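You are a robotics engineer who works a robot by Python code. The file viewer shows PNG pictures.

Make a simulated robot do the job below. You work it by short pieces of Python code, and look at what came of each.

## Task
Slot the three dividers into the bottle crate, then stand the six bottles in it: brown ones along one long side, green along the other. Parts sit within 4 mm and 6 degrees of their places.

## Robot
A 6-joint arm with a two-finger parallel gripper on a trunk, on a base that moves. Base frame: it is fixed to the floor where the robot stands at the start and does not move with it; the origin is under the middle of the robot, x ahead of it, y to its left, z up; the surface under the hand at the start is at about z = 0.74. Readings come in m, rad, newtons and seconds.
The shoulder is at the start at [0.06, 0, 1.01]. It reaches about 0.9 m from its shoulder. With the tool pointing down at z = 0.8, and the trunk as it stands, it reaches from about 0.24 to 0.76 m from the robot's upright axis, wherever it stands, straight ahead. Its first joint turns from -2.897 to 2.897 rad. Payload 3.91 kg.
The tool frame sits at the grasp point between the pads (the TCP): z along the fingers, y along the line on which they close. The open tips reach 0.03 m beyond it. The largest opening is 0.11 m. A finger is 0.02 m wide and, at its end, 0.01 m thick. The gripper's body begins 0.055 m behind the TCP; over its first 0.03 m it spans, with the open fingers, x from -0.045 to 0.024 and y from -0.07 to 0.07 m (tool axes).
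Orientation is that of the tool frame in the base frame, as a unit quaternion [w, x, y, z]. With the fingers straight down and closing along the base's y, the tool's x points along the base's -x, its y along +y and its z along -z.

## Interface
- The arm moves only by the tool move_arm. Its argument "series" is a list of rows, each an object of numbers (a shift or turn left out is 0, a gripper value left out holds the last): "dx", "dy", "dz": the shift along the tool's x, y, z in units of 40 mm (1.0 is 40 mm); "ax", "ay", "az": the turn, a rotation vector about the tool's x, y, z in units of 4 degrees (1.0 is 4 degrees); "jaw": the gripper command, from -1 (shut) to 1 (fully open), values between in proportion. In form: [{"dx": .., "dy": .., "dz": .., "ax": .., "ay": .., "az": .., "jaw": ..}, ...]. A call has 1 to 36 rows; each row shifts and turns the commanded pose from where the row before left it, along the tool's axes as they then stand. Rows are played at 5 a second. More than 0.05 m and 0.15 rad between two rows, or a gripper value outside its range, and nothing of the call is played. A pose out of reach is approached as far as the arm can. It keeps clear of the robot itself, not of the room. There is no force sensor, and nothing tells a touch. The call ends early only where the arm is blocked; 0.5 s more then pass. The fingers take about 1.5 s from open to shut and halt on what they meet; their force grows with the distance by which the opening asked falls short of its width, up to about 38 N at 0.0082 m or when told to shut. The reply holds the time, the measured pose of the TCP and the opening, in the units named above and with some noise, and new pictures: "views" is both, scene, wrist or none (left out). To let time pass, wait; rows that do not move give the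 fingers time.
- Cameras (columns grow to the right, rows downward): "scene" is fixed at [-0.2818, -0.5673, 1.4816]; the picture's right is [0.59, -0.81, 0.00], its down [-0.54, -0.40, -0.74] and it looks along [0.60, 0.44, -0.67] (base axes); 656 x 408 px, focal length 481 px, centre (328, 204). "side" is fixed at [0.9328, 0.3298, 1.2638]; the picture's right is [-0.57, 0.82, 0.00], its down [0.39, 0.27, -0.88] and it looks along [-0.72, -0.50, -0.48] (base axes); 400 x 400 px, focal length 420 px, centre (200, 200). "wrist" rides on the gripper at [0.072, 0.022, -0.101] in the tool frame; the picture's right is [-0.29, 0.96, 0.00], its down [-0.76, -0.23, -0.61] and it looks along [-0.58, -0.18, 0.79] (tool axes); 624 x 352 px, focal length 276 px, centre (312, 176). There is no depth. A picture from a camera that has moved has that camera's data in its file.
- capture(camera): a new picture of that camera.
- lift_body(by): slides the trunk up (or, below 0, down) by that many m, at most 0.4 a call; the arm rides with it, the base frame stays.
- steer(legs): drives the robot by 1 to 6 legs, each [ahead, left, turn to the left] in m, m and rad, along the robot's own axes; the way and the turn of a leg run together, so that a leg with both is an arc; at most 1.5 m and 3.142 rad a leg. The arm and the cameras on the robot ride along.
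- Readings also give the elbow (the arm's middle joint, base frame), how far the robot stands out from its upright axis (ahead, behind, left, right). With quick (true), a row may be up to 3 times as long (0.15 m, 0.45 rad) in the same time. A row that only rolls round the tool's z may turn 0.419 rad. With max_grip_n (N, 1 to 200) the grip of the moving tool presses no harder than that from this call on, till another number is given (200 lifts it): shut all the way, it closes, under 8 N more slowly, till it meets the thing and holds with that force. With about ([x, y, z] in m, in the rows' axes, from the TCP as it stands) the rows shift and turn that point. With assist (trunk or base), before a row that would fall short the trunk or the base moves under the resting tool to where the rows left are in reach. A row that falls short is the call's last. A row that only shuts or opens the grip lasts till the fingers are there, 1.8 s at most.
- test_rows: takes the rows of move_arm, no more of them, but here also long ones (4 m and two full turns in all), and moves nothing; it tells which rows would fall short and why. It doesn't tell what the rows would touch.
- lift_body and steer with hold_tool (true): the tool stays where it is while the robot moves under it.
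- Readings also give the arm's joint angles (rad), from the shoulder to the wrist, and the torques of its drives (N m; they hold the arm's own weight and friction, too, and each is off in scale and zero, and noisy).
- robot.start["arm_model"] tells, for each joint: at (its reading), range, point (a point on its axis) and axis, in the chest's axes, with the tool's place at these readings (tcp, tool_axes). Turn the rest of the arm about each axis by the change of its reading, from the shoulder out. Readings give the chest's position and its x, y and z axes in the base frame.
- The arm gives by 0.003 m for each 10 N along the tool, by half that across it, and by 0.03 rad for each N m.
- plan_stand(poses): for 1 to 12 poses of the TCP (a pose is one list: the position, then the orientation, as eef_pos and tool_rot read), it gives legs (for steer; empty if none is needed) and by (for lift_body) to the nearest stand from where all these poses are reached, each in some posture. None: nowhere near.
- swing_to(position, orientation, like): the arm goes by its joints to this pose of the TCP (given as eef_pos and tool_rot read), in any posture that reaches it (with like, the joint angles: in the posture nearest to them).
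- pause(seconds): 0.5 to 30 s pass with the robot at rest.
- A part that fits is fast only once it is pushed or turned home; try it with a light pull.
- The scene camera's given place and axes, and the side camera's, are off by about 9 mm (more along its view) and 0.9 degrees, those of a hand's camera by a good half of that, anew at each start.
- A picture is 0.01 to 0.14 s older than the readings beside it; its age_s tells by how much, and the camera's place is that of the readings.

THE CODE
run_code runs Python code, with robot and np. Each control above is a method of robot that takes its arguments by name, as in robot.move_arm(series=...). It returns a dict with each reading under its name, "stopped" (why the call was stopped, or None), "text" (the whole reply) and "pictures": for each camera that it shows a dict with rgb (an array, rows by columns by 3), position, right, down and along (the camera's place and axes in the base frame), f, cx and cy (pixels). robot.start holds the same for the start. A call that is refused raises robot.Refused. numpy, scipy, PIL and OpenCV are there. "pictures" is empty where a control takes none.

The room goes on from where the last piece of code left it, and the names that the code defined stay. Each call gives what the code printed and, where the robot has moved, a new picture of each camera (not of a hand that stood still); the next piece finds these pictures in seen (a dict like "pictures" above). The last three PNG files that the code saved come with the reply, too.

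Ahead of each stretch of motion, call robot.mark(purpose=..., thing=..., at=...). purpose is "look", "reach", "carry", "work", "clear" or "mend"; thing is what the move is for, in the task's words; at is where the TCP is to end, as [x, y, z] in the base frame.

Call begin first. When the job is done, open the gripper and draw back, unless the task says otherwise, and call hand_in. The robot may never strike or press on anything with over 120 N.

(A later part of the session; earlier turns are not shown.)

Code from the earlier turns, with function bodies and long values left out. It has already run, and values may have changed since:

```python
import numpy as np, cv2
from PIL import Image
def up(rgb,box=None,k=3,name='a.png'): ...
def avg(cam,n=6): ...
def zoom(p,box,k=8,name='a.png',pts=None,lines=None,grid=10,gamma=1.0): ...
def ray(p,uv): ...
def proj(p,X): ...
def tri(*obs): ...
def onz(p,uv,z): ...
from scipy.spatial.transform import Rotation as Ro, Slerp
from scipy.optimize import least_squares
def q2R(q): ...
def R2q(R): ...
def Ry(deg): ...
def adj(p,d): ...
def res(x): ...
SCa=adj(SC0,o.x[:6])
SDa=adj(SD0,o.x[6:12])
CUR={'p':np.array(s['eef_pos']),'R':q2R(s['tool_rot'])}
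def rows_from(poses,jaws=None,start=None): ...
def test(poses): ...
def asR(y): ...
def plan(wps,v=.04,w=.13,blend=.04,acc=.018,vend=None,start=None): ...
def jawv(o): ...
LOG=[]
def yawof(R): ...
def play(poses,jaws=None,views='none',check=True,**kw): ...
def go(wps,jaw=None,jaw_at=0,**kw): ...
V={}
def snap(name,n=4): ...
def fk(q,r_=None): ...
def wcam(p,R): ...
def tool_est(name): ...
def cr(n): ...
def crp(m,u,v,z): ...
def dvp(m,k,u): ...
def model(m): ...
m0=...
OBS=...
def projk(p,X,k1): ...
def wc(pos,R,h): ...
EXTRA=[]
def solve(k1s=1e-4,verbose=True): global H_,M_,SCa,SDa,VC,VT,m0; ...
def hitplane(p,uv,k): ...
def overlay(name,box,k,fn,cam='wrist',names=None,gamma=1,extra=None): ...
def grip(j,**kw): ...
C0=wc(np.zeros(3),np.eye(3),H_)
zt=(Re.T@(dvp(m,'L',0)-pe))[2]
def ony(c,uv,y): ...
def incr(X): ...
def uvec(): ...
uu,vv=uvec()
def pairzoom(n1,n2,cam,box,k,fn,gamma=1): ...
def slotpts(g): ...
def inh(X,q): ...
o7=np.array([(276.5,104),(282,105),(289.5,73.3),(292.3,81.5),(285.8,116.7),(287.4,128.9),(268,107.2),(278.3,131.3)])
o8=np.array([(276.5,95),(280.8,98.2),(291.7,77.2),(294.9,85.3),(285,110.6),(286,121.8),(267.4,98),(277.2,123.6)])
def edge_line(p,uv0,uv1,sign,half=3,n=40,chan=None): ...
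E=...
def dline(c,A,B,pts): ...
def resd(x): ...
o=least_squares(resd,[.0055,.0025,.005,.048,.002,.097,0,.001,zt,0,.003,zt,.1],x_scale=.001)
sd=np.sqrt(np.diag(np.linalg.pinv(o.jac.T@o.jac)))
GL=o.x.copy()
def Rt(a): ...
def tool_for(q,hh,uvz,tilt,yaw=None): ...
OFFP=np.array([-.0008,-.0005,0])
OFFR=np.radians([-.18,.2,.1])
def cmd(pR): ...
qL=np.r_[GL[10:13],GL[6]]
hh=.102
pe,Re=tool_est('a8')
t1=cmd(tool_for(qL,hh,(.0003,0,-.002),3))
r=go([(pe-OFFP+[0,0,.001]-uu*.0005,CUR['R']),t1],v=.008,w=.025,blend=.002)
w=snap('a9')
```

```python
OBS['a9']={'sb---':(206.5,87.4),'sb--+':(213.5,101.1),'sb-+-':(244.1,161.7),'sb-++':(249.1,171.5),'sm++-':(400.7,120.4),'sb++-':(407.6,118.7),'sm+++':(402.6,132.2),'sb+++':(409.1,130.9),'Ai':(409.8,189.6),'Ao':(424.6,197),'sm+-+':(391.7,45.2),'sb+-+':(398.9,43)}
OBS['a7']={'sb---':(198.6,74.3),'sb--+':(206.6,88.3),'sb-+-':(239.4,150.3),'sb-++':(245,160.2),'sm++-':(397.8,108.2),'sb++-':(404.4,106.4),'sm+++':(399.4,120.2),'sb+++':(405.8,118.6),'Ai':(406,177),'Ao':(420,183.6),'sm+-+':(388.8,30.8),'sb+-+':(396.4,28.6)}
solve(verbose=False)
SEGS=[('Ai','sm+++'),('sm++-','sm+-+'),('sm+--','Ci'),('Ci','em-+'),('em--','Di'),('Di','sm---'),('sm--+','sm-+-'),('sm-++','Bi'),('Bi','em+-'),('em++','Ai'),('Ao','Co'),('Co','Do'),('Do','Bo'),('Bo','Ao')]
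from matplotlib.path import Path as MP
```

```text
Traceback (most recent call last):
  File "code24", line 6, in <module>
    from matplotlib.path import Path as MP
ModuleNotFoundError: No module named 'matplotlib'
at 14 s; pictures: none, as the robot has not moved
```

```python
BODY=[(70,352),(80,318),(118,256),(476,183),(525,250),(600,352)]
F_OPEN=[[(130,258),(168,185),(195,150),(216,148),(232,176),(202,246)],[(396,98),(422,94),(455,118),(500,178),(535,200),(530,250),(432,198),(399,136)]]
F_24=[[(215,240),(243,166),(262,133),(284,131),(296,160),(288,230)],[(318,118),(343,115),(357,142),(373,212),(322,220)]]
F_SHUT=[[(240,236),(262,162),(276,135),(301,122),(325,120),(346,180),(350,218)]]
DIVL=[[(219,0),(287,0),(323,125),(300,185),(274,135)]]
def inside(polys,pt): return any(cv2.pointPolygonTest(np.array(p,np.float32),(float(pt[0]),float(pt[1])),True)>-2 for p in polys)
EL=[]
def autoedges(name,polys,segs=SEGS,minstep=10):
    global EL
    EL=[e for e in EL if e[0]!=name];c=VC[name];p=V[name]['wrist'];cnt={}
    from scipy.ndimage import map_coordinates
    g=p['rgb']@np.array([.3,.55,.15])
    for a,b in segs:
        pts=[]
        for k in np.linspace(.04,.96,int(np.linalg.norm(M_[a]-M_[b])/.004)):
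            X=M_[a]+(M_[b]-M_[a])*k
            if (X-c['position'])@c['along']<.03: continue
            uv=proj(c,X);t=proj(c,X+(M_[b]-M_[a])*.01)-uv;t/=np.linalg.norm(t)
            if not(4<uv[0]<620 and 4<uv[1]<348) or inside(polys+[BODY],uv): continue
            e=edge_line(p,uv-t*.01,uv+t*.01,0,half=2.2,n=1)[0];nn=np.array([t[1],-t[0]])
            st=abs(np.diff(map_coordinates(g,(np.array([e+nn*1.6,e-nn*1.6])-.5)[:,::-1].T,order=1))[0])
            if st>minstep and np.linalg.norm(e-uv)<1.7: pts.append(e)
        if len(pts)>3: EL.append((name,a,b,np.array(pts)));cnt[a+b]=len(pts)
    return cnt
def clipline(c,A,B):
    za,zb=(A-c['position'])@c['along'],(B-c['position'])@c['along']
    if za<.03: A=A+(B-A)*(.03-za)/(zb-za)
    elif zb<.03: B=B+(A-B)*(.03-zb)/(za-zb)
    return A,B
def elres(m,M,cams,tl,h,show):
    r=[np.zeros(1)]
    for name,a,b,pts in EL:
        if name not in cams: continue
        e=dline(cams[name],*clipline(cams[name],M[a],M[b]),pts);r.append(e/(.15*np.sqrt(len(pts))))
        if show and abs(e.mean())>.35: print('edge',name,a,b,len(pts),e.mean().round(2),e.std().round(2))
    return np.concatenate(r)
EXTRA.append(elres)
for n,pl in(('a1',F_OPEN),('a2',F_OPEN),('a3',F_24),('a4',F_24),('a6',F_SHUT+DIVL),('a7',F_SHUT+DIVL),('a9',F_SHUT+DIVL)): print(n,autoedges(n,pl))
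solve();m=m0;uu,vv=uvec();C0=wc(np.zeros(3),np.eye(3),H_)
pe,Re=VT['a4'];zt=(Re.T@(dvp(m,'L',0)-pe))[2]
o=least_squares(resd,GL,x_scale=.001);GL=o.x.copy();print(o.cost,GL*1000,np.degrees(GL[[9,12]]))
def corners(name,q,hl,hh,ch=0):
    pe,Re=VT[name] if name in VT else tool_est(name);return inh([[hl,0,0],[hl,0,hh-ch],[-hl,0,0],[-hl,0,hh-ch]],q)@Re.T+pe
for nm,q in(('a7',GL[7:10]),('a9',GL[10:13])):
    cs=corners(nm,np.r_[q,GL[6]],.104,.101);print(nm);print(np.array([incr(c) for c in cs])*1000);print(proj(SDa,cs))
```

```text
a1 {'sm++-sm+-+': 6, 'sm+--Ci': 15, 'Ciem-+': 15, 'em--Di': 15, 'Dism---': 15, 'sm--+sm-+-': 14, 'sm-++Bi': 6, 'em++Ai': 6, 'AoCo': 22, 'CoDo': 38, 'DoBo': 26}
a2 {'sm++-sm+-+': 13, 'sm+--Ci': 15, 'Ciem-+': 15, 'em--Di': 15, 'Dism---': 12, 'AoCo': 33, 'CoDo': 38, 'DoBo': 16}
a3 {'sm+--Ci': 13, 'Ciem-+': 15, 'em--Di': 15, 'Dism---': 15, 'sm--+sm-+-': 7, 'AoCo': 11, 'CoDo': 33, 'DoBo': 26}
a4 {'sm+--Ci': 5, 'Ciem-+': 15, 'sm--+sm-+-': 10, 'AoCo': 7, 'CoDo': 21, 'DoBo': 17}
a6 {'Aism+++': 15, 'sm++-sm+-+': 14, 'Dism---': 12, 'sm--+sm-+-': 14, 'em++Ai': 13, 'AoCo': 37, 'DoBo': 36, 'BoAo': 9}
a7 {'Aism+++': 15, 'sm++-sm+-+': 14, 'Dism---': 11, 'sm--+sm-+-': 14, 'sm-++Bi': 4, 'em++Ai': 14, 'AoCo': 38, 'DoBo': 34, 'BoAo': 11}
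a9 {'Aism+++': 15, 'sm++-sm+-+': 14, 'Dism---': 13, 'sm--+sm-+-': 14, 'em++Ai': 14, 'AoCo': 41, 'DoBo': 37}
a1 Ls+- [-0.5 -1.3]
a2 Do [-1.1  0.3]
a2 Cb [ 0.3 -1.2]
scene S2- [0.4 1. ]
side Co [ 1.3 -0.3]
a3 Co [-1.2 -0. ]
a3 eb-- [1.  0.4]
a3 sb--- [-1.4 -0. ]
a4 em-- [ 0.9 -0.1]
a4 eb-- [1.1 0. ]
a4 sb--- [-1.  -0.1]
a6 sm+-- [ 0.2 -1.6]
a6 sb+-- [-0.4 -1.1]
line a2 L- -0.4
line a2 S2- -0.3
line a2 S2- 0.3
line a3 L- 0.5
line a3 S1- -0.5
line a3 S2- 0.2
line a4 L- -0.1
line a4 L- 0.4
line a4 S1- 0.2
line a4 S1- 0.4
fing 1 1 [0.1 0.1]
fing -1 1 [-0. -1.]
fing 1 -1 [-0.6 -0.4]
fing -1 -1 [0.1 0.4]
fing 1 -1 [ 0.4 -0.4]
fing -1 -1 [0.4 0.6]
fing 1 1 [-0.2  0.9]
edge a3 Do Bo 26 0.7 0.05
cost 167.39494091583208 1399
cx=490.2±0.5, cy=0.7±0.4, ca=56.52±0.12, Lo=111.9±0.3, Wo=77.9±0.2, Li=99.8±0.2, Wi=65.9±0.2, H=850.8±1.2, F=750.8±1.6, T=743.7±1.4, g=5.4±0.1, d=4.9±0.1, c=33.8±0.1, sg=5.5±0.1, Lh=101.1±0.4, Sh=68.7±0.3, dz=844.1±1.3, bz=965.6±1.5, Lx=314.7±0.4, Ly=-4.7±0.4, La=62.54±0.15, S1x=280.3±0.4, S1y=11.1±0.5, S1a=62.45±0.16, S2x=246.9±0.5, S2y=29.6±0.7, S2a=62.52±0.19, fw=9.7±0.2, fz=30.9±1.1, k1=-0.0±0.1, rk_x=365.0±0.9, rk_y=46.5±1.3, rk_z=767.5±3.3, air_x=243.7±2.6, air_y=-288.6±2.2, air_z=1126.1±1.8, bung_x=79.3±1.7, bung_y=-246.6±1.7, bung_z=771.6±2.1, b1_x=393.6±1.7, b1_y=-172.6±1.6, b2_x=428.1±1.9, b2_y=-306.4±1.7, b3_x=328.0±2.3, b3_y=-515.9±1.9, g1_x=210.6±2.1, g1_y=-459.4±1.8, g2_x=29.0±2.0, g2_y=-377.3±1.9, g3_x=524.7±1.7, g3_y=-218.9±1.7
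hand [ 0.0063  0.0054 -0.0085  0.0018  0.0015 -0.0062] [0.0004 0.0003 0.0012 0.0011 0.0011 0.0022]
fixed [-0.0025 -0.0065  0.0095  0.0002 -0.0084  0.0187 -0.0065  0.0005 -0.0051  0.0022 -0.0058 -0.005 ]
views {'a1': [-0.5, 0.6, -0.2, -0.1, 0.8, 1.1], 'a2': [0.4, 0.1, 1.0, -0.7, -0.3, 1.2], 'a3': [0.7, 0.3, -0.2, -0.0, 1.9, -0.2], 'a4': [-0.6, -0.2, -0.1, -0.4, -1.7, -1.2], 'a6': [0.2, -0.5, 0.1, 1.2, -0.7, 0.4], 'a9': [-0.3, -0.2, -0.2, -0.1, 0.6, -1.5], 'a7': [0.3, 0.1, -0.3, 0.3, -0.3, 0.3]}
18.549145942584794 [  5.6964   2.5854   5.8867  50.9905   2.0133 103.006   -0.3191   1.2632  -6.1116   7.4636   3.653   -6.3515 114.9637] [0.4276 6.5869]
a7
[[-102.6629   -0.6454  101.3385]
 [-102.2715   -0.5013    0.3394]
 [ 105.3351   -1.0545  102.144 ]
 [ 105.7265   -0.9103    1.1449]]
[[163.9983 176.288 ]
 [166.5334 226.8911]
 [212.4475 240.5502]
 [211.7309 300.4787]]
a9
[[-109.0047   -0.3796   94.3297]
 [-103.3063   -0.5664   -6.5093]
 [  98.66     -1.6385  106.0671]
 [ 104.3584   -1.8253    5.2282]]
[[163.2043 178.479 ]
 [166.475  229.803 ]
 [210.0313 235.4215]
 [210.7789 297.7982]]
at 14 s; pictures: none, as the robot has not moved
```

```python
qL=np.r_[GL[10:13],GL[6]];hh=.101
def setoff(name):
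    global OFFP,OFFR
    pe,Re=VT[name] if name in VT else tool_est(name);pc,Rc=V[name]['cmd'];OFFP=pe-pc;OFFR=Ro.from_matrix(Re@Rc.T).as_rotvec();print('off',OFFP*1000,np.degrees(OFFR))
setoff('a9')
robot.mark(purpose='carry',thing='long divider',at=tool_for(qL,hh,(0,0,-.1),0)[0].tolist())
r=go([cmd(tool_for(qL,hh,(-.0007,0,-.002),2.6)),cmd(tool_for(qL,hh,(-.0006,0,-.014),.6))],v=.005,w=.015,blend=.001)
w=snap('a10');print(r['joint torques'])
print(np.array([incr(c) for c in corners('a10',qL,.104,hh)])*1000)
overlay('a10',(160,0,460,240),4.6,'a.png',names=[k for k in M_ if k[0] not in 'LS'],extra=inh(slotpts(GL[:5]),qL)@tool_est('a10')[1].T+tool_est('a10')[0])
pairzoom('a9','a10','side',(150,200,230,315),8,'c.png')
```

```text
off [-0.057  -1.2598  0.4838] [ 0.069  -0.0691 -0.2035]
4 rows t 15.6 pos [0.4915, 0.0021, 0.9304] err [ 0.8 -1.2 -0.3] rot err [-0.42  0.06 -0.04] open 0.0033 stopped None
[0.41, -15.65, 0.01, -5.15, -0.02, 0.11, -0.09]
[[-105.3057   -0.927    86.1037]
 [-105.0324   -1.1649  -14.8957]
 [ 102.6922   -0.1583   86.6645]
 [ 102.9654   -0.3961  -14.3348]]
at 16 s; pictures: scene, wrist, side, a.png, c.png
```

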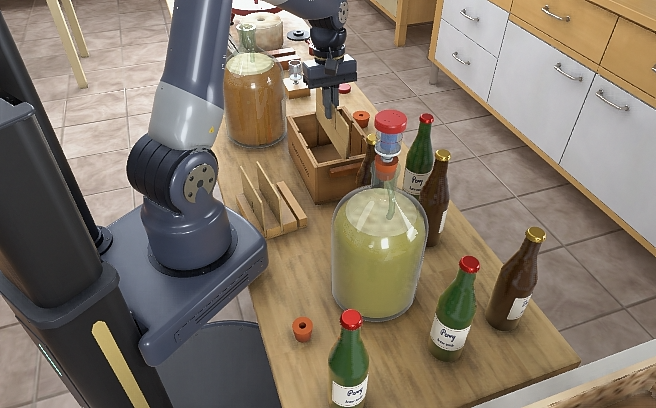

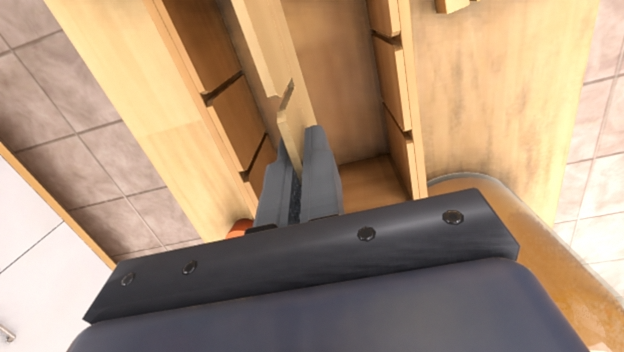

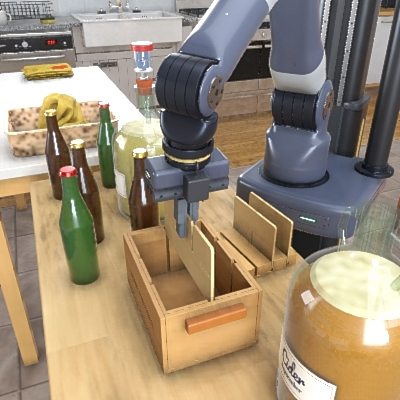

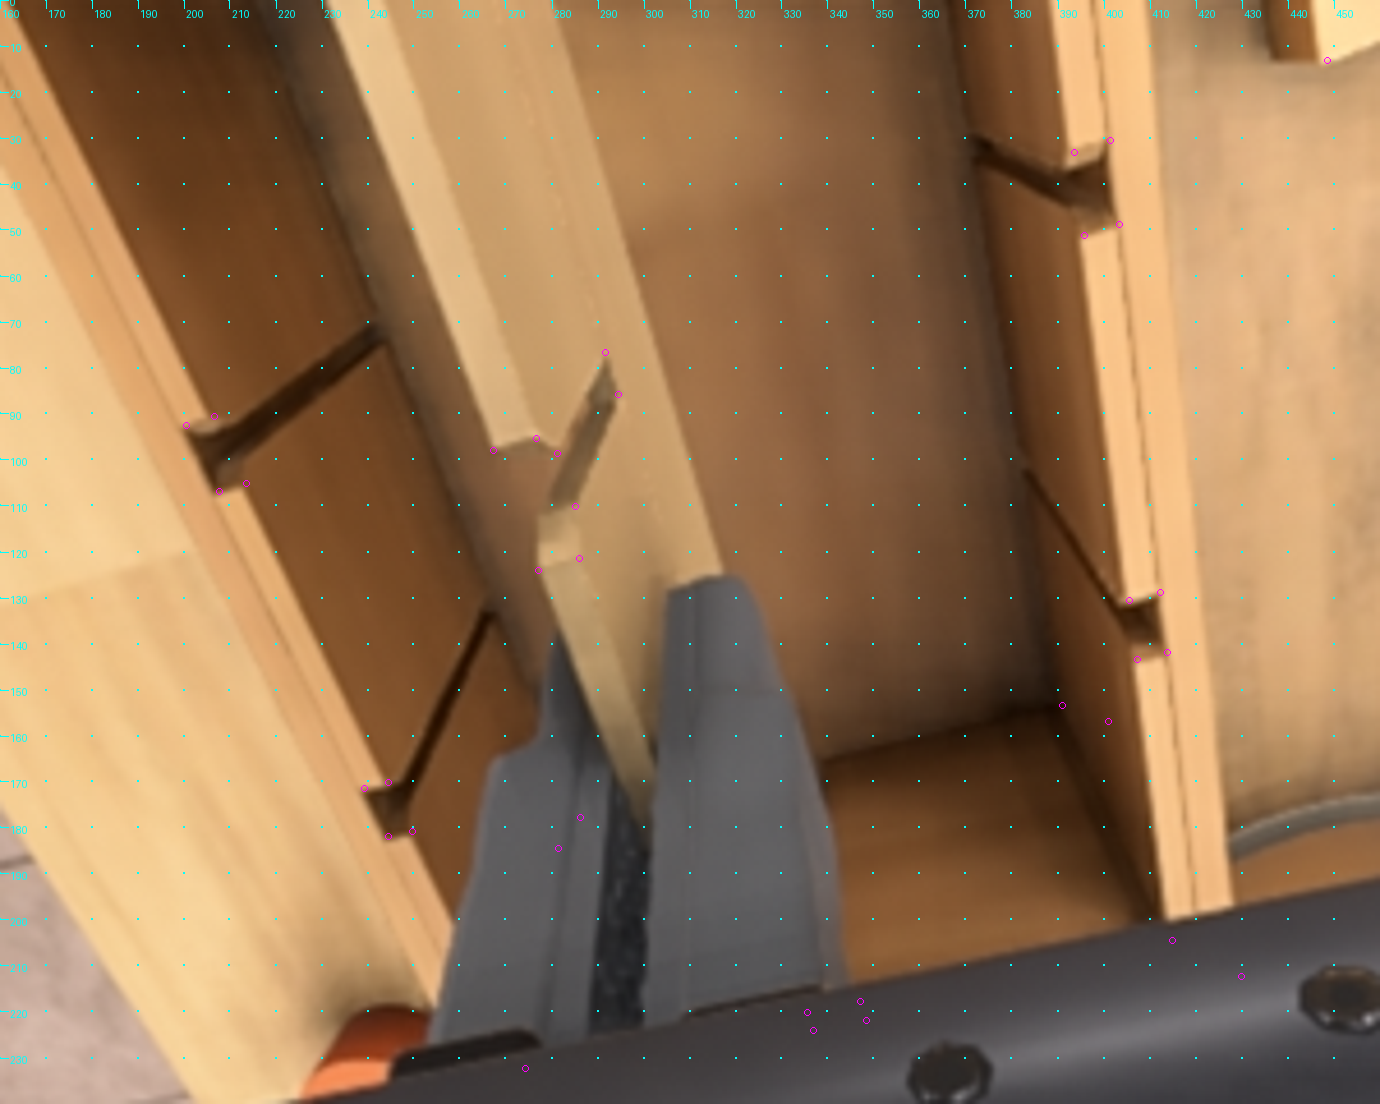

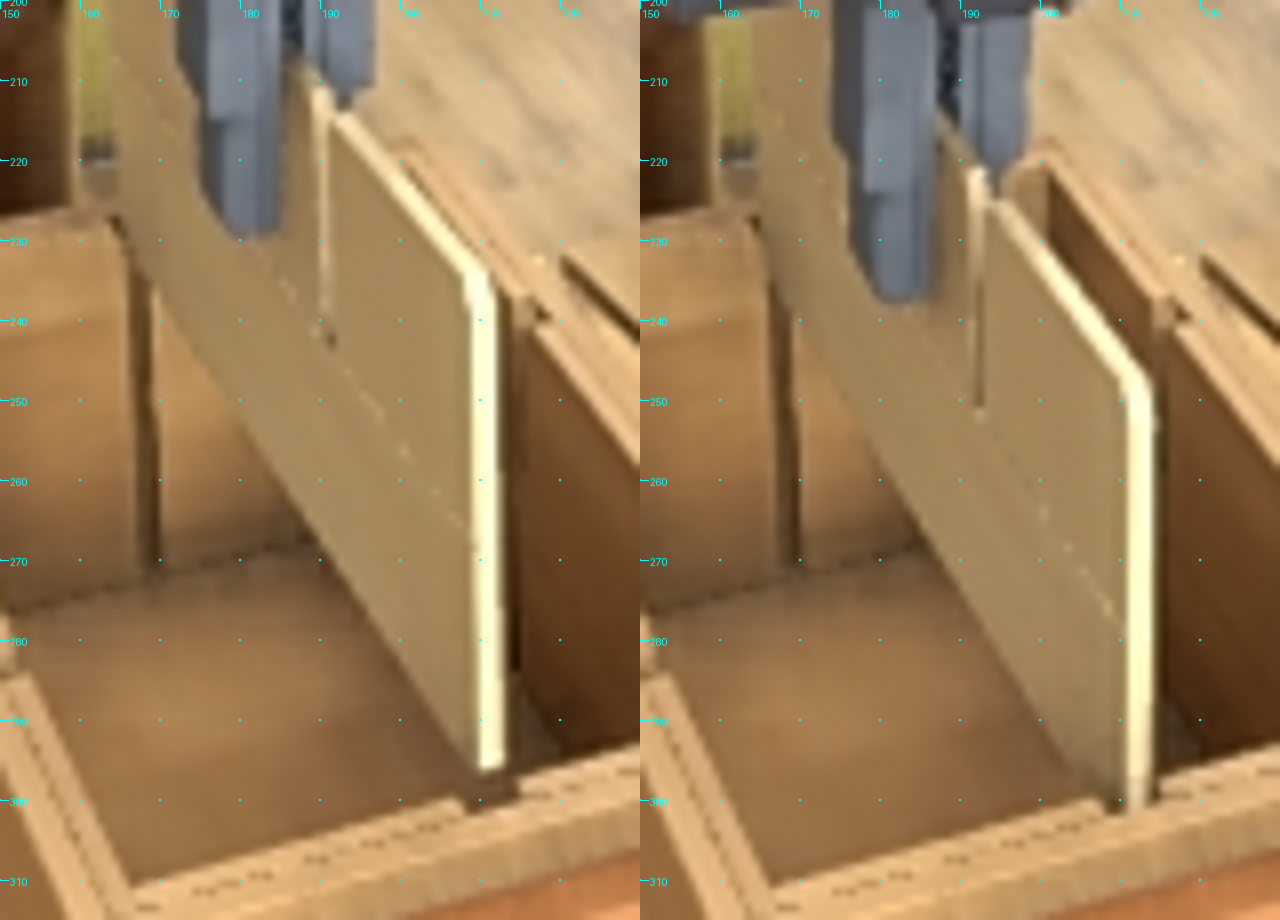

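```python
setoff('a10')
r=go([cmd(tool_for(qL,hh,(-.0003,0,-.088),0)),cmd(tool_for(qL,hh,(-.0002,0,-.102),0))+(.006,)],v=.016,acc=.008,blend=.001)
w=snap('a11');print(r['joint torques'])
print(np.array([incr(c) for c in corners('a11',qL,.104,hh)])*1000)
overlay('a11',(60,0,560,290),2.8,'a.png',names=[k for k in M_ if k[0] not in 'LS'],extra=inh(slotpts(GL[:5]),qL)@tool_est('a11')[1].T+tool_est('a11')[0])
overlay('a11',(115,200,275,380),7,'b.png',cam='side',names=['Ao','Bo','Co','Do','Bb','Ab'])
```

```text
off [ 0.564  -1.3138 -0.1502] [-0.3777  0.0622  0.0075]
8 rows t 17.8 pos [0.4926, 0.0045, 0.8427] err [ 1.7  0.  -0.6] rot err [-0.64  0.11 -0.03] open 0.0033 stopped None
[-0.88, -15.91, -0.12, -4.48, 0.62, -0.01, -0.18]
[[-102.599    -0.7924   -1.0044]
 [-102.8577   -0.9217 -102.004 ]
 [ 105.4003   -0.7302   -1.5374]
 [ 105.1416   -0.8595 -102.537 ]]
at 18 s; pictures: scene, wrist, side, a.png, b.png
```

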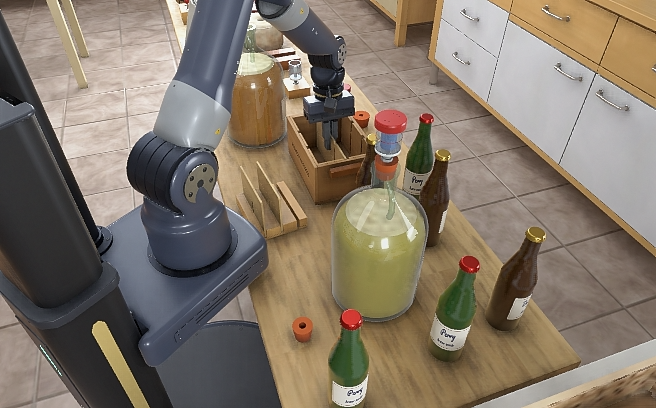

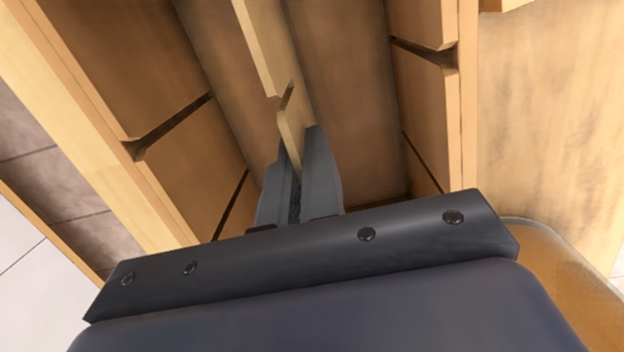

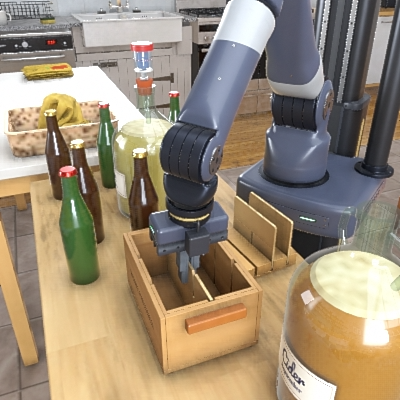

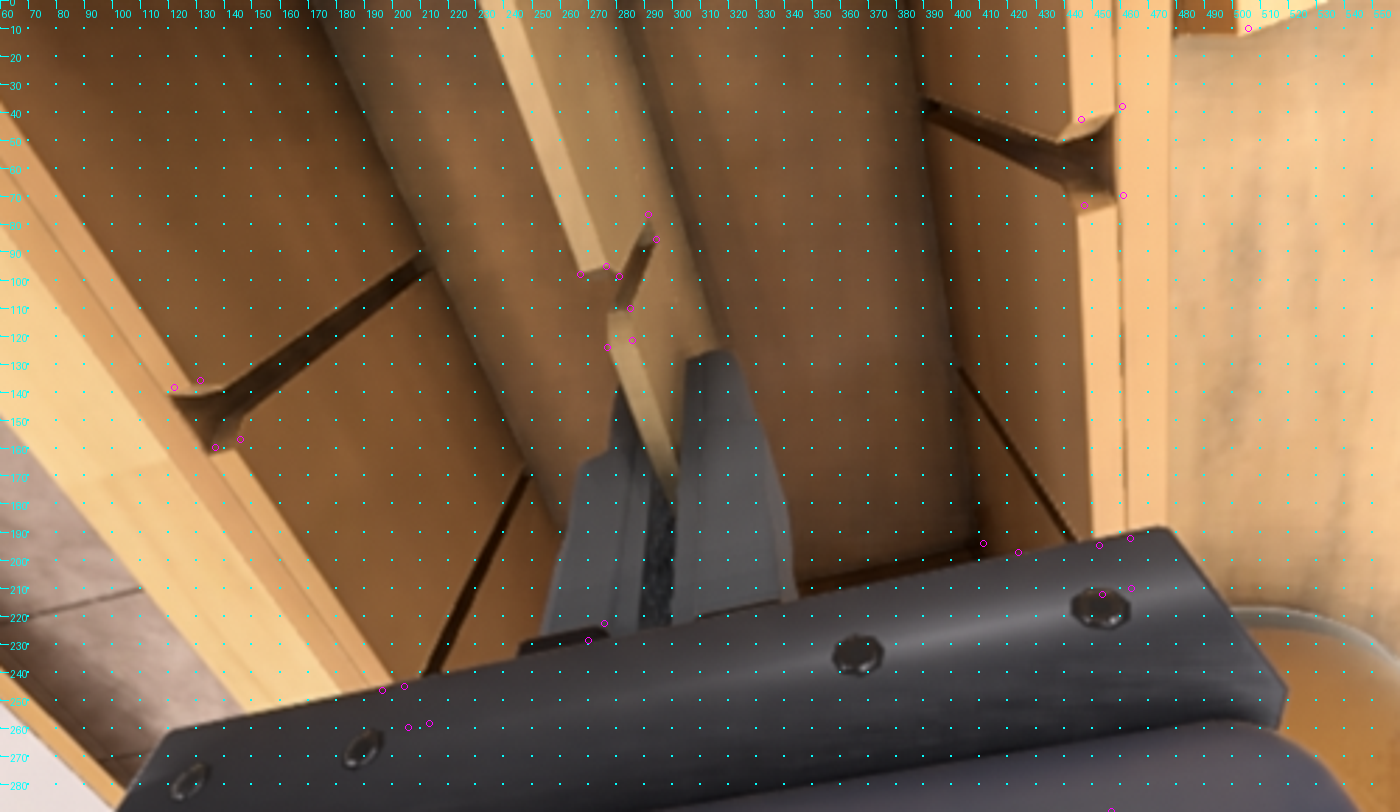

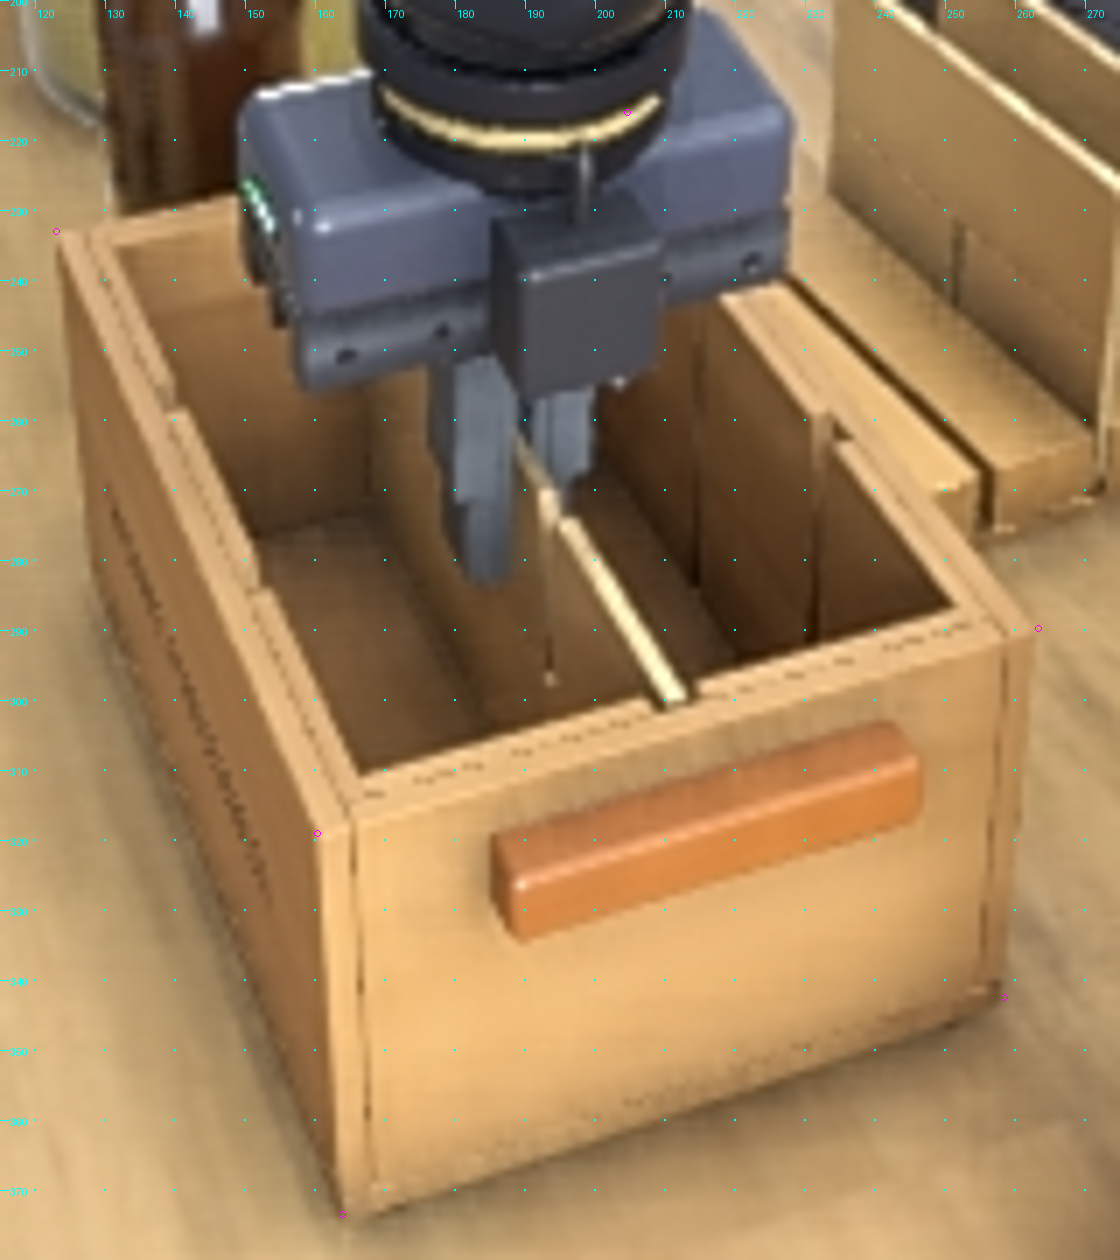

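```python
robot.mark(purpose='work',thing='long divider',at=(CUR['p']+[0,0,-.0035]).tolist())
r=play([(CUR['p']+[0,0,-.0035]-uu*.0008,CUR['R'])])
w=snap('a12');print(r['joint torques'])
print(np.array([incr(c) for c in corners('a12',qL,.104,hh)])*1000)
pairzoom('a11','a12','side',(175,255,230,315),12,'b.png')
pairzoom('a11','a12','wrist',(380,0,490,120),6,'c.png')
```

```text
1 rows t 18.3 pos [0.4927, 0.0047, 0.8423] err [2.3 0.9 2.5] rot err [-0.69  0.21 -0.04] open 0.0033 stopped None
[-1.73, -12.85, -0.09, -3.25, 0.65, -0.4, -0.11]
[[-102.3419   -0.7275   -1.2362]
 [-102.7614   -0.818  -102.2353]
 [ 105.6563   -0.6823   -2.1002]
 [ 105.2368   -0.7728 -103.0992]]
at 18 s; pictures: scene, wrist, side, b.png, c.png
```

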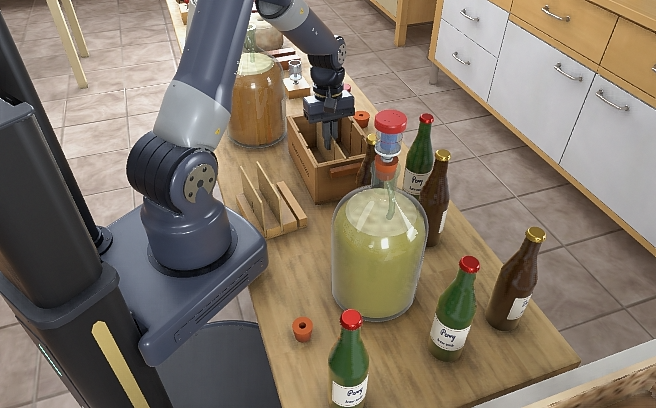

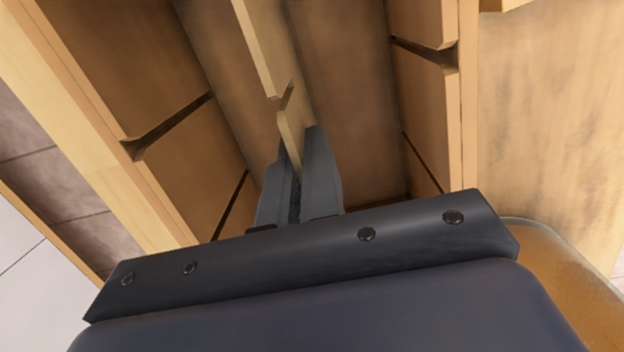

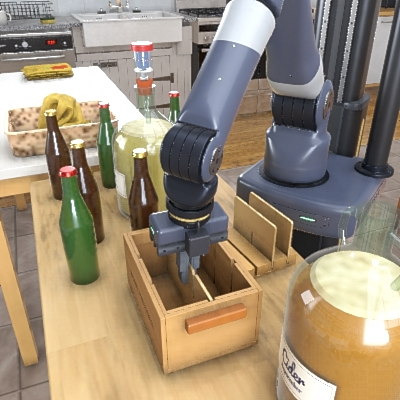

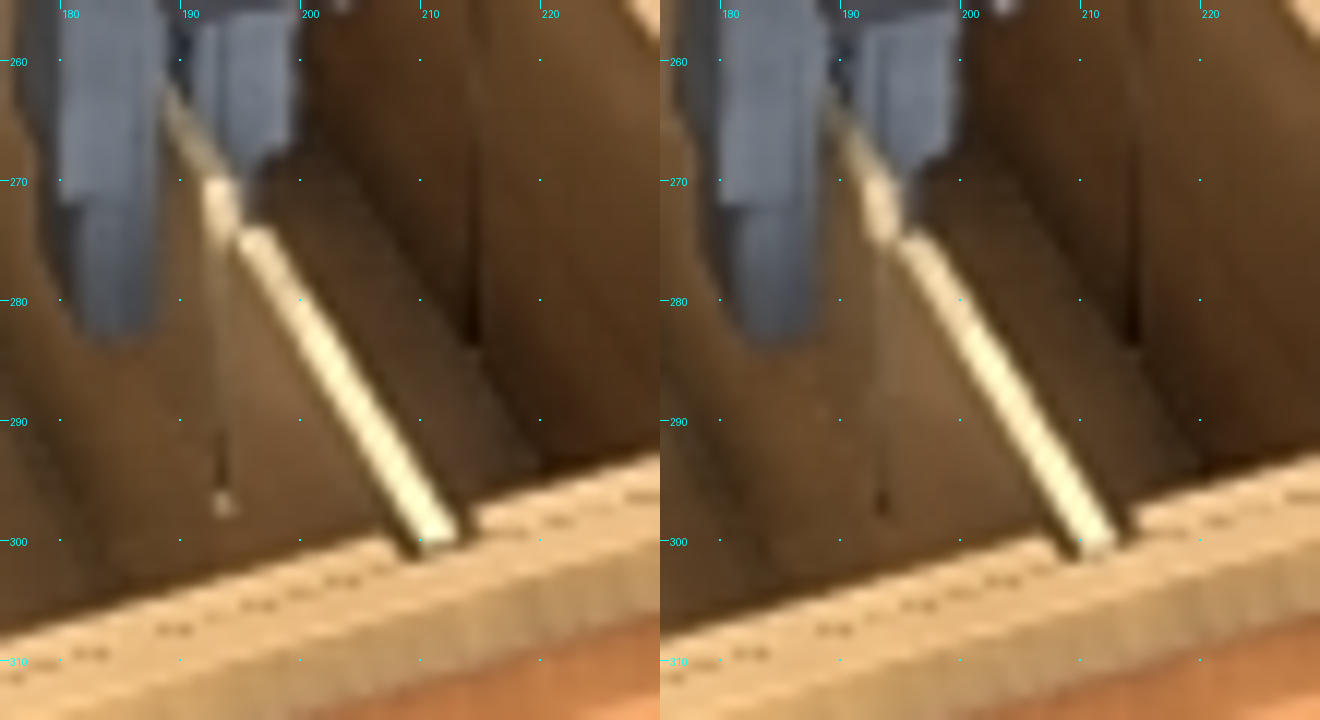

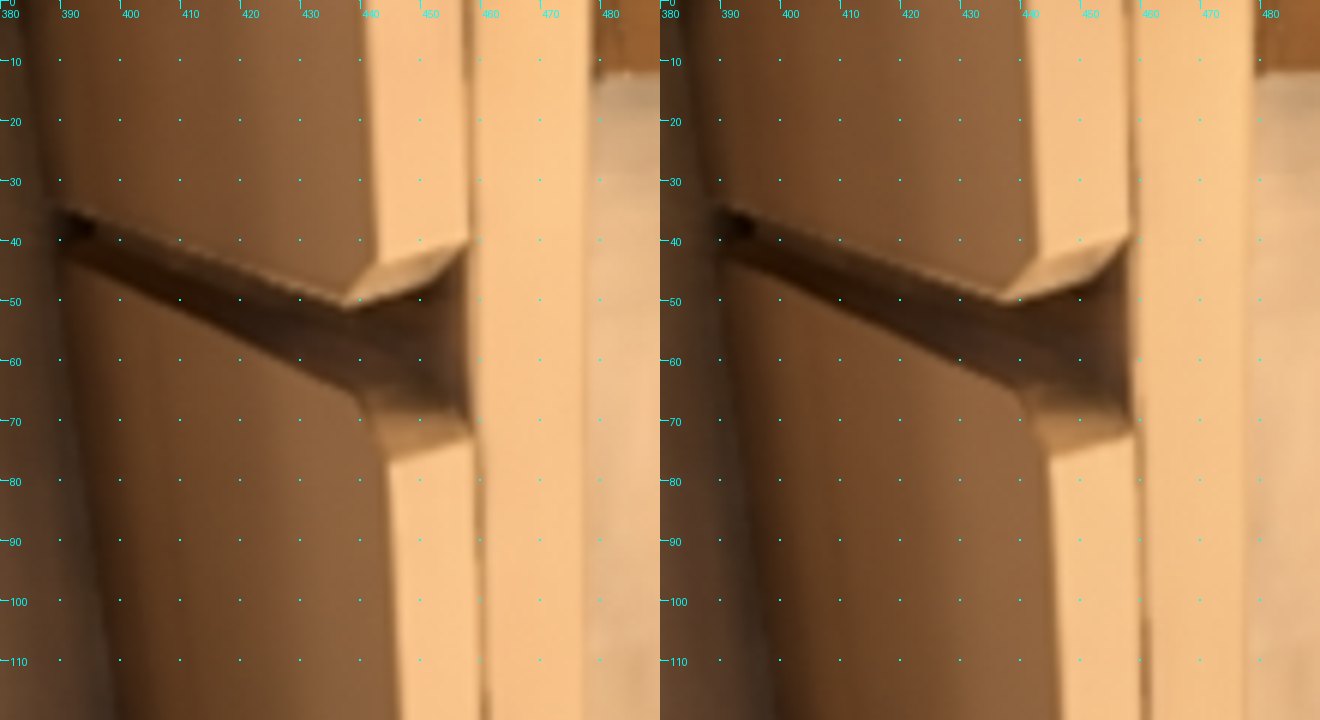

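```python
m=m0;OFFP=np.array([.0008,-.0003,-.0012]);OFFR=np.radians([-.1,0,-.1])
S1a=np.degrees(m['S1a']);g1=dvp(m,'S1',-.02);g1[2]=.8385
S2a=np.degrees(m['S2a']);g2=dvp(m,'S2',.02);g2[2]=.8385
print(test([([.35,0,.93],Ry(60)),(g1,Ry(S1a)),(g1+[0,0,.14],Ry(S1a)),([.455,-.016,.96],Ry(-33)),(g2+[0,0,.08],Ry(S2a-180)),(g2,Ry(S2a-180)),(g2+[0,0,.14],Ry(S2a-180))]))
p0=CUR['p'].copy();Rn=CUR['R'].copy()
tg=cmd((g1,Ry(S1a)))
way=[(p0+[0,0,.045],Rn),([p0[0]-.03,p0[1],.915],Ry(57)),([tg[0][0],tg[0][1],.915],tg[1]),(tg[0],tg[1],.025)]
print(robot.test_rows(series=rows_from(plan(way,blend=.025)))['text'],len(plan(way,blend=.025)))
```

```text
every row is in reach
every row is in reach 11
at 18 s; pictures: scene, wrist, side
```

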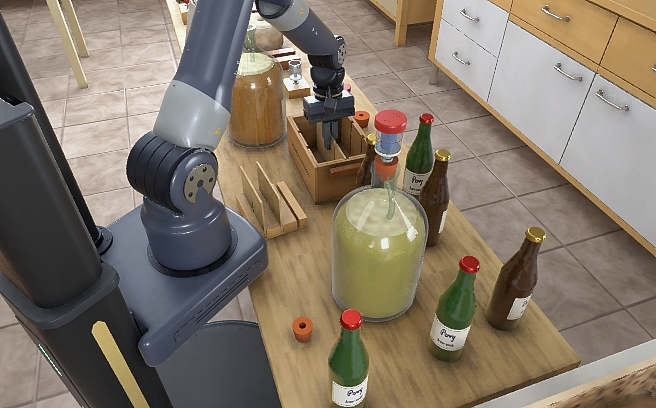

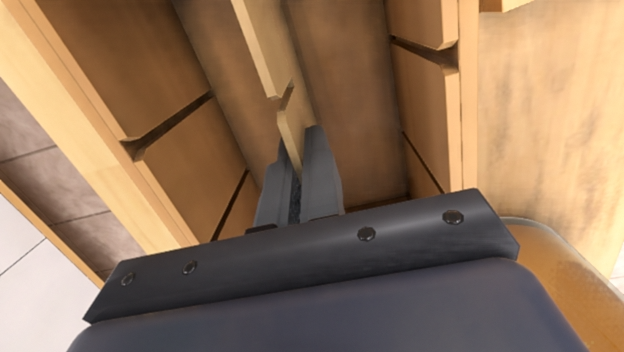

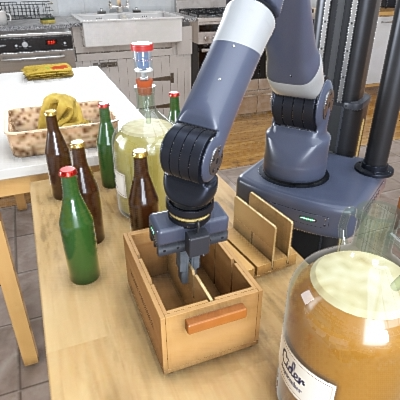

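```python
robot.mark(purpose='clear',thing='long divider',at=(p0+[0,0,.05]).tolist())
grip(jawv(.024))
robot.mark(purpose='reach',thing='first short divider',at=g1.tolist())
way=[(p0+[0,0,.05],Rn),([p0[0]-.03,p0[1],.92],Ry(57)),([tg[0][0],tg[0][1],.92],tg[1]),([tg[0][0],tg[0][1],.882],tg[1],.02)]
r=go(way,blend=.025)
w=snap('b1');print(tool_est('b1')[0],g1)
overlay('b1',(0,0,460,300),3,'a.png')
```

```text
t 19.1 open 0.0244 [0.4923, 0.007, 0.8389] None
10 rows t 22.2 pos [0.2738, -0.0032, 0.8803] err [ 3.5  3.1 -1.7] rot err [ 0.06 -0.04 -0.04] open 0.0244 stopped None
[ 0.2738 -0.0042  0.8809] [ 0.2711 -0.0066  0.8385]
at 22 s; pictures: scene, wrist, side, a.png
```

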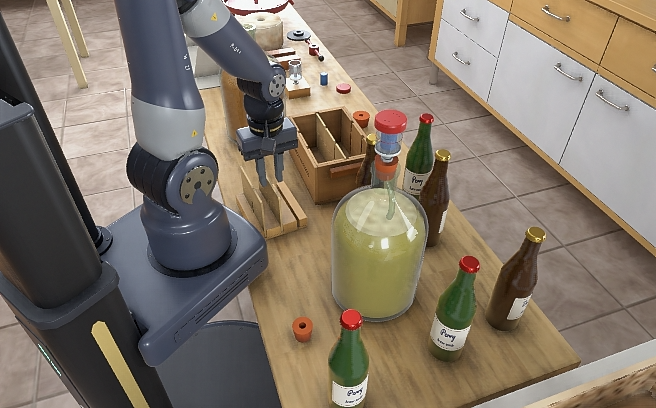

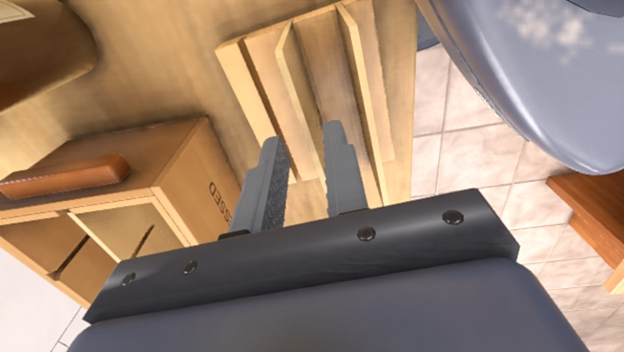

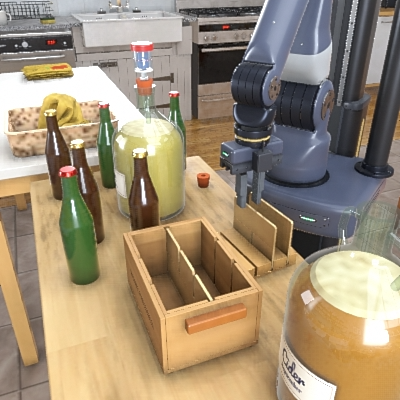

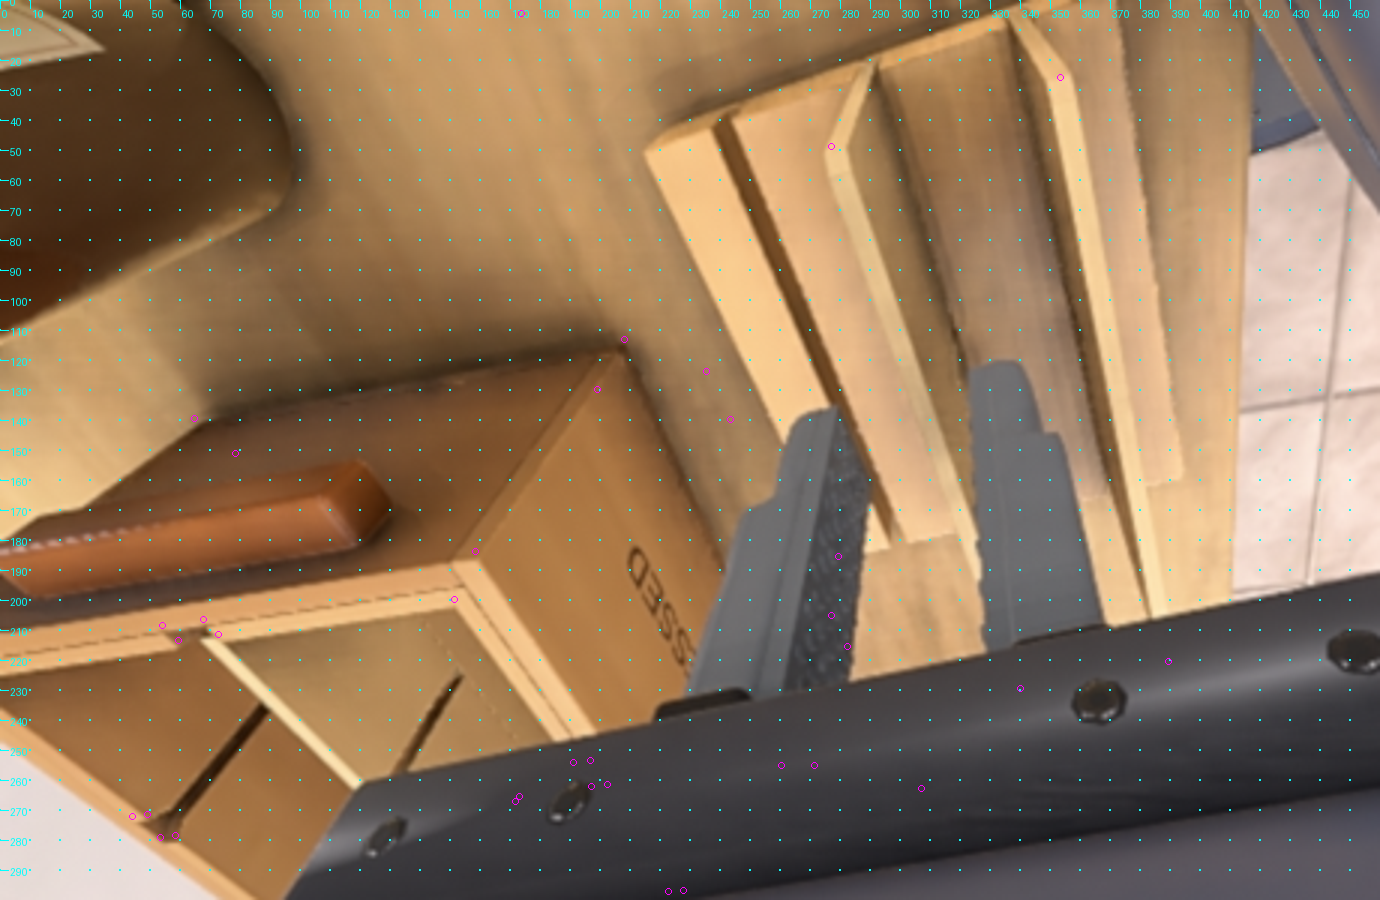

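```python
for r_ in LOG: print(r_['time'],r_['eef_pos'],fk(r_['joint angles'],r_)[0],r_['chest position'],r_['robot x, y, heading'],r_['trunk travel left (down, up)'])
overlay('b1',(255,0,375,130),10,'a.png',gamma=1.6)
overlay('b1',(0,170,210,300),6.5,'b.png',gamma=1)
pairzoom('a1','b1','side',(120,210,270,380),5,'c.png')
```

```text
2.7 [0.3963, -0.07, 1.0315] [ 0.396  -0.0698  1.0323] [0.0013, -0.0004, 1.0105] [-0.0014, 0.0026, 0.004] [-0.45, 0.14]
4.6 [0.3062, -0.0339, 0.9783] [ 0.3077 -0.0337  0.9803] [0.0009, -0.0003, 1.0105] [-0.0014, 0.0026, 0.004] [-0.45, 0.14]
6.3 [0.3157, -0.0054, 0.8812] [ 0.3167 -0.005   0.8821] [0.0011, -0.0003, 1.0105] [-0.0014, 0.0026, 0.004] [-0.45, 0.14]
7.3 [0.3158, -0.0032, 0.8386] [ 0.3154 -0.0039  0.8398] [0.0014, -0.0003, 1.0105] [-0.0014, 0.0026, 0.004] [-0.45, 0.14]
8.1 [0.3161, -0.0028, 0.8382] [ 0.316  -0.0035  0.8396] [0.0013, -0.0003, 1.0105] [-0.0014, 0.0026, 0.004] [-0.45, 0.14]
11.3 [0.4881, 0.0004, 0.9564] [ 0.489  -0.0005  0.9576] [0.0015, -0.0003, 1.0105] [-0.0014, 0.0026, 0.004] [-0.45, 0.14]
12.2 [0.4916, 0.0025, 0.9475] [0.4921 0.0026 0.9468] [0.0016, -0.0003, 1.0105] [-0.0014, 0.0026, 0.004] [-0.45, 0.14]
13.3 [0.4889, -0.003, 0.9277] [ 0.488  -0.0031  0.9287] [-0.0016, -0.0014, 1.0107] [-0.0015, 0.0025, 0.004] [-0.45, 0.14]
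14.4 [0.4905, -0.0001, 0.9446] [ 0.4899 -0.0013  0.9466] [0.0007, 0.0002, 1.0115] [-0.0013, 0.0027, 0.004] [-0.45, 0.14]
15.6 [0.4915, 0.0021, 0.9304] [0.4904 0.0022 0.932 ] [0.0007, 0.0002, 1.0115] [-0.0014, 0.0026, 0.004] [-0.45, 0.14]
17.8 [0.4926, 0.0045, 0.8427] [0.4915 0.0045 0.8441] [0.0007, -0.0, 1.0115] [-0.0014, 0.0026, 0.004] [-0.45, 0.14]
18.3 [0.4927, 0.0047, 0.8423] [0.492  0.0042 0.8445] [0.0003, -0.0, 1.0117] [-0.0014, 0.0026, 0.004] [-0.45, 0.14]
19.1 [0.4923, 0.007, 0.8389] [0.4921 0.0054 0.8406] [0.0007, 0.0002, 1.0114] [-0.0014, 0.0026, 0.004] [-0.45, 0.14]
22.2 [0.2738, -0.0032, 0.8803] [ 0.2731 -0.0039  0.8815] [0.0, 0.0009, 1.0102] [-0.0014, 0.0026, 0.004] [-0.45, 0.14]
at 22 s; pictures: a.png, b.png, c.png
```

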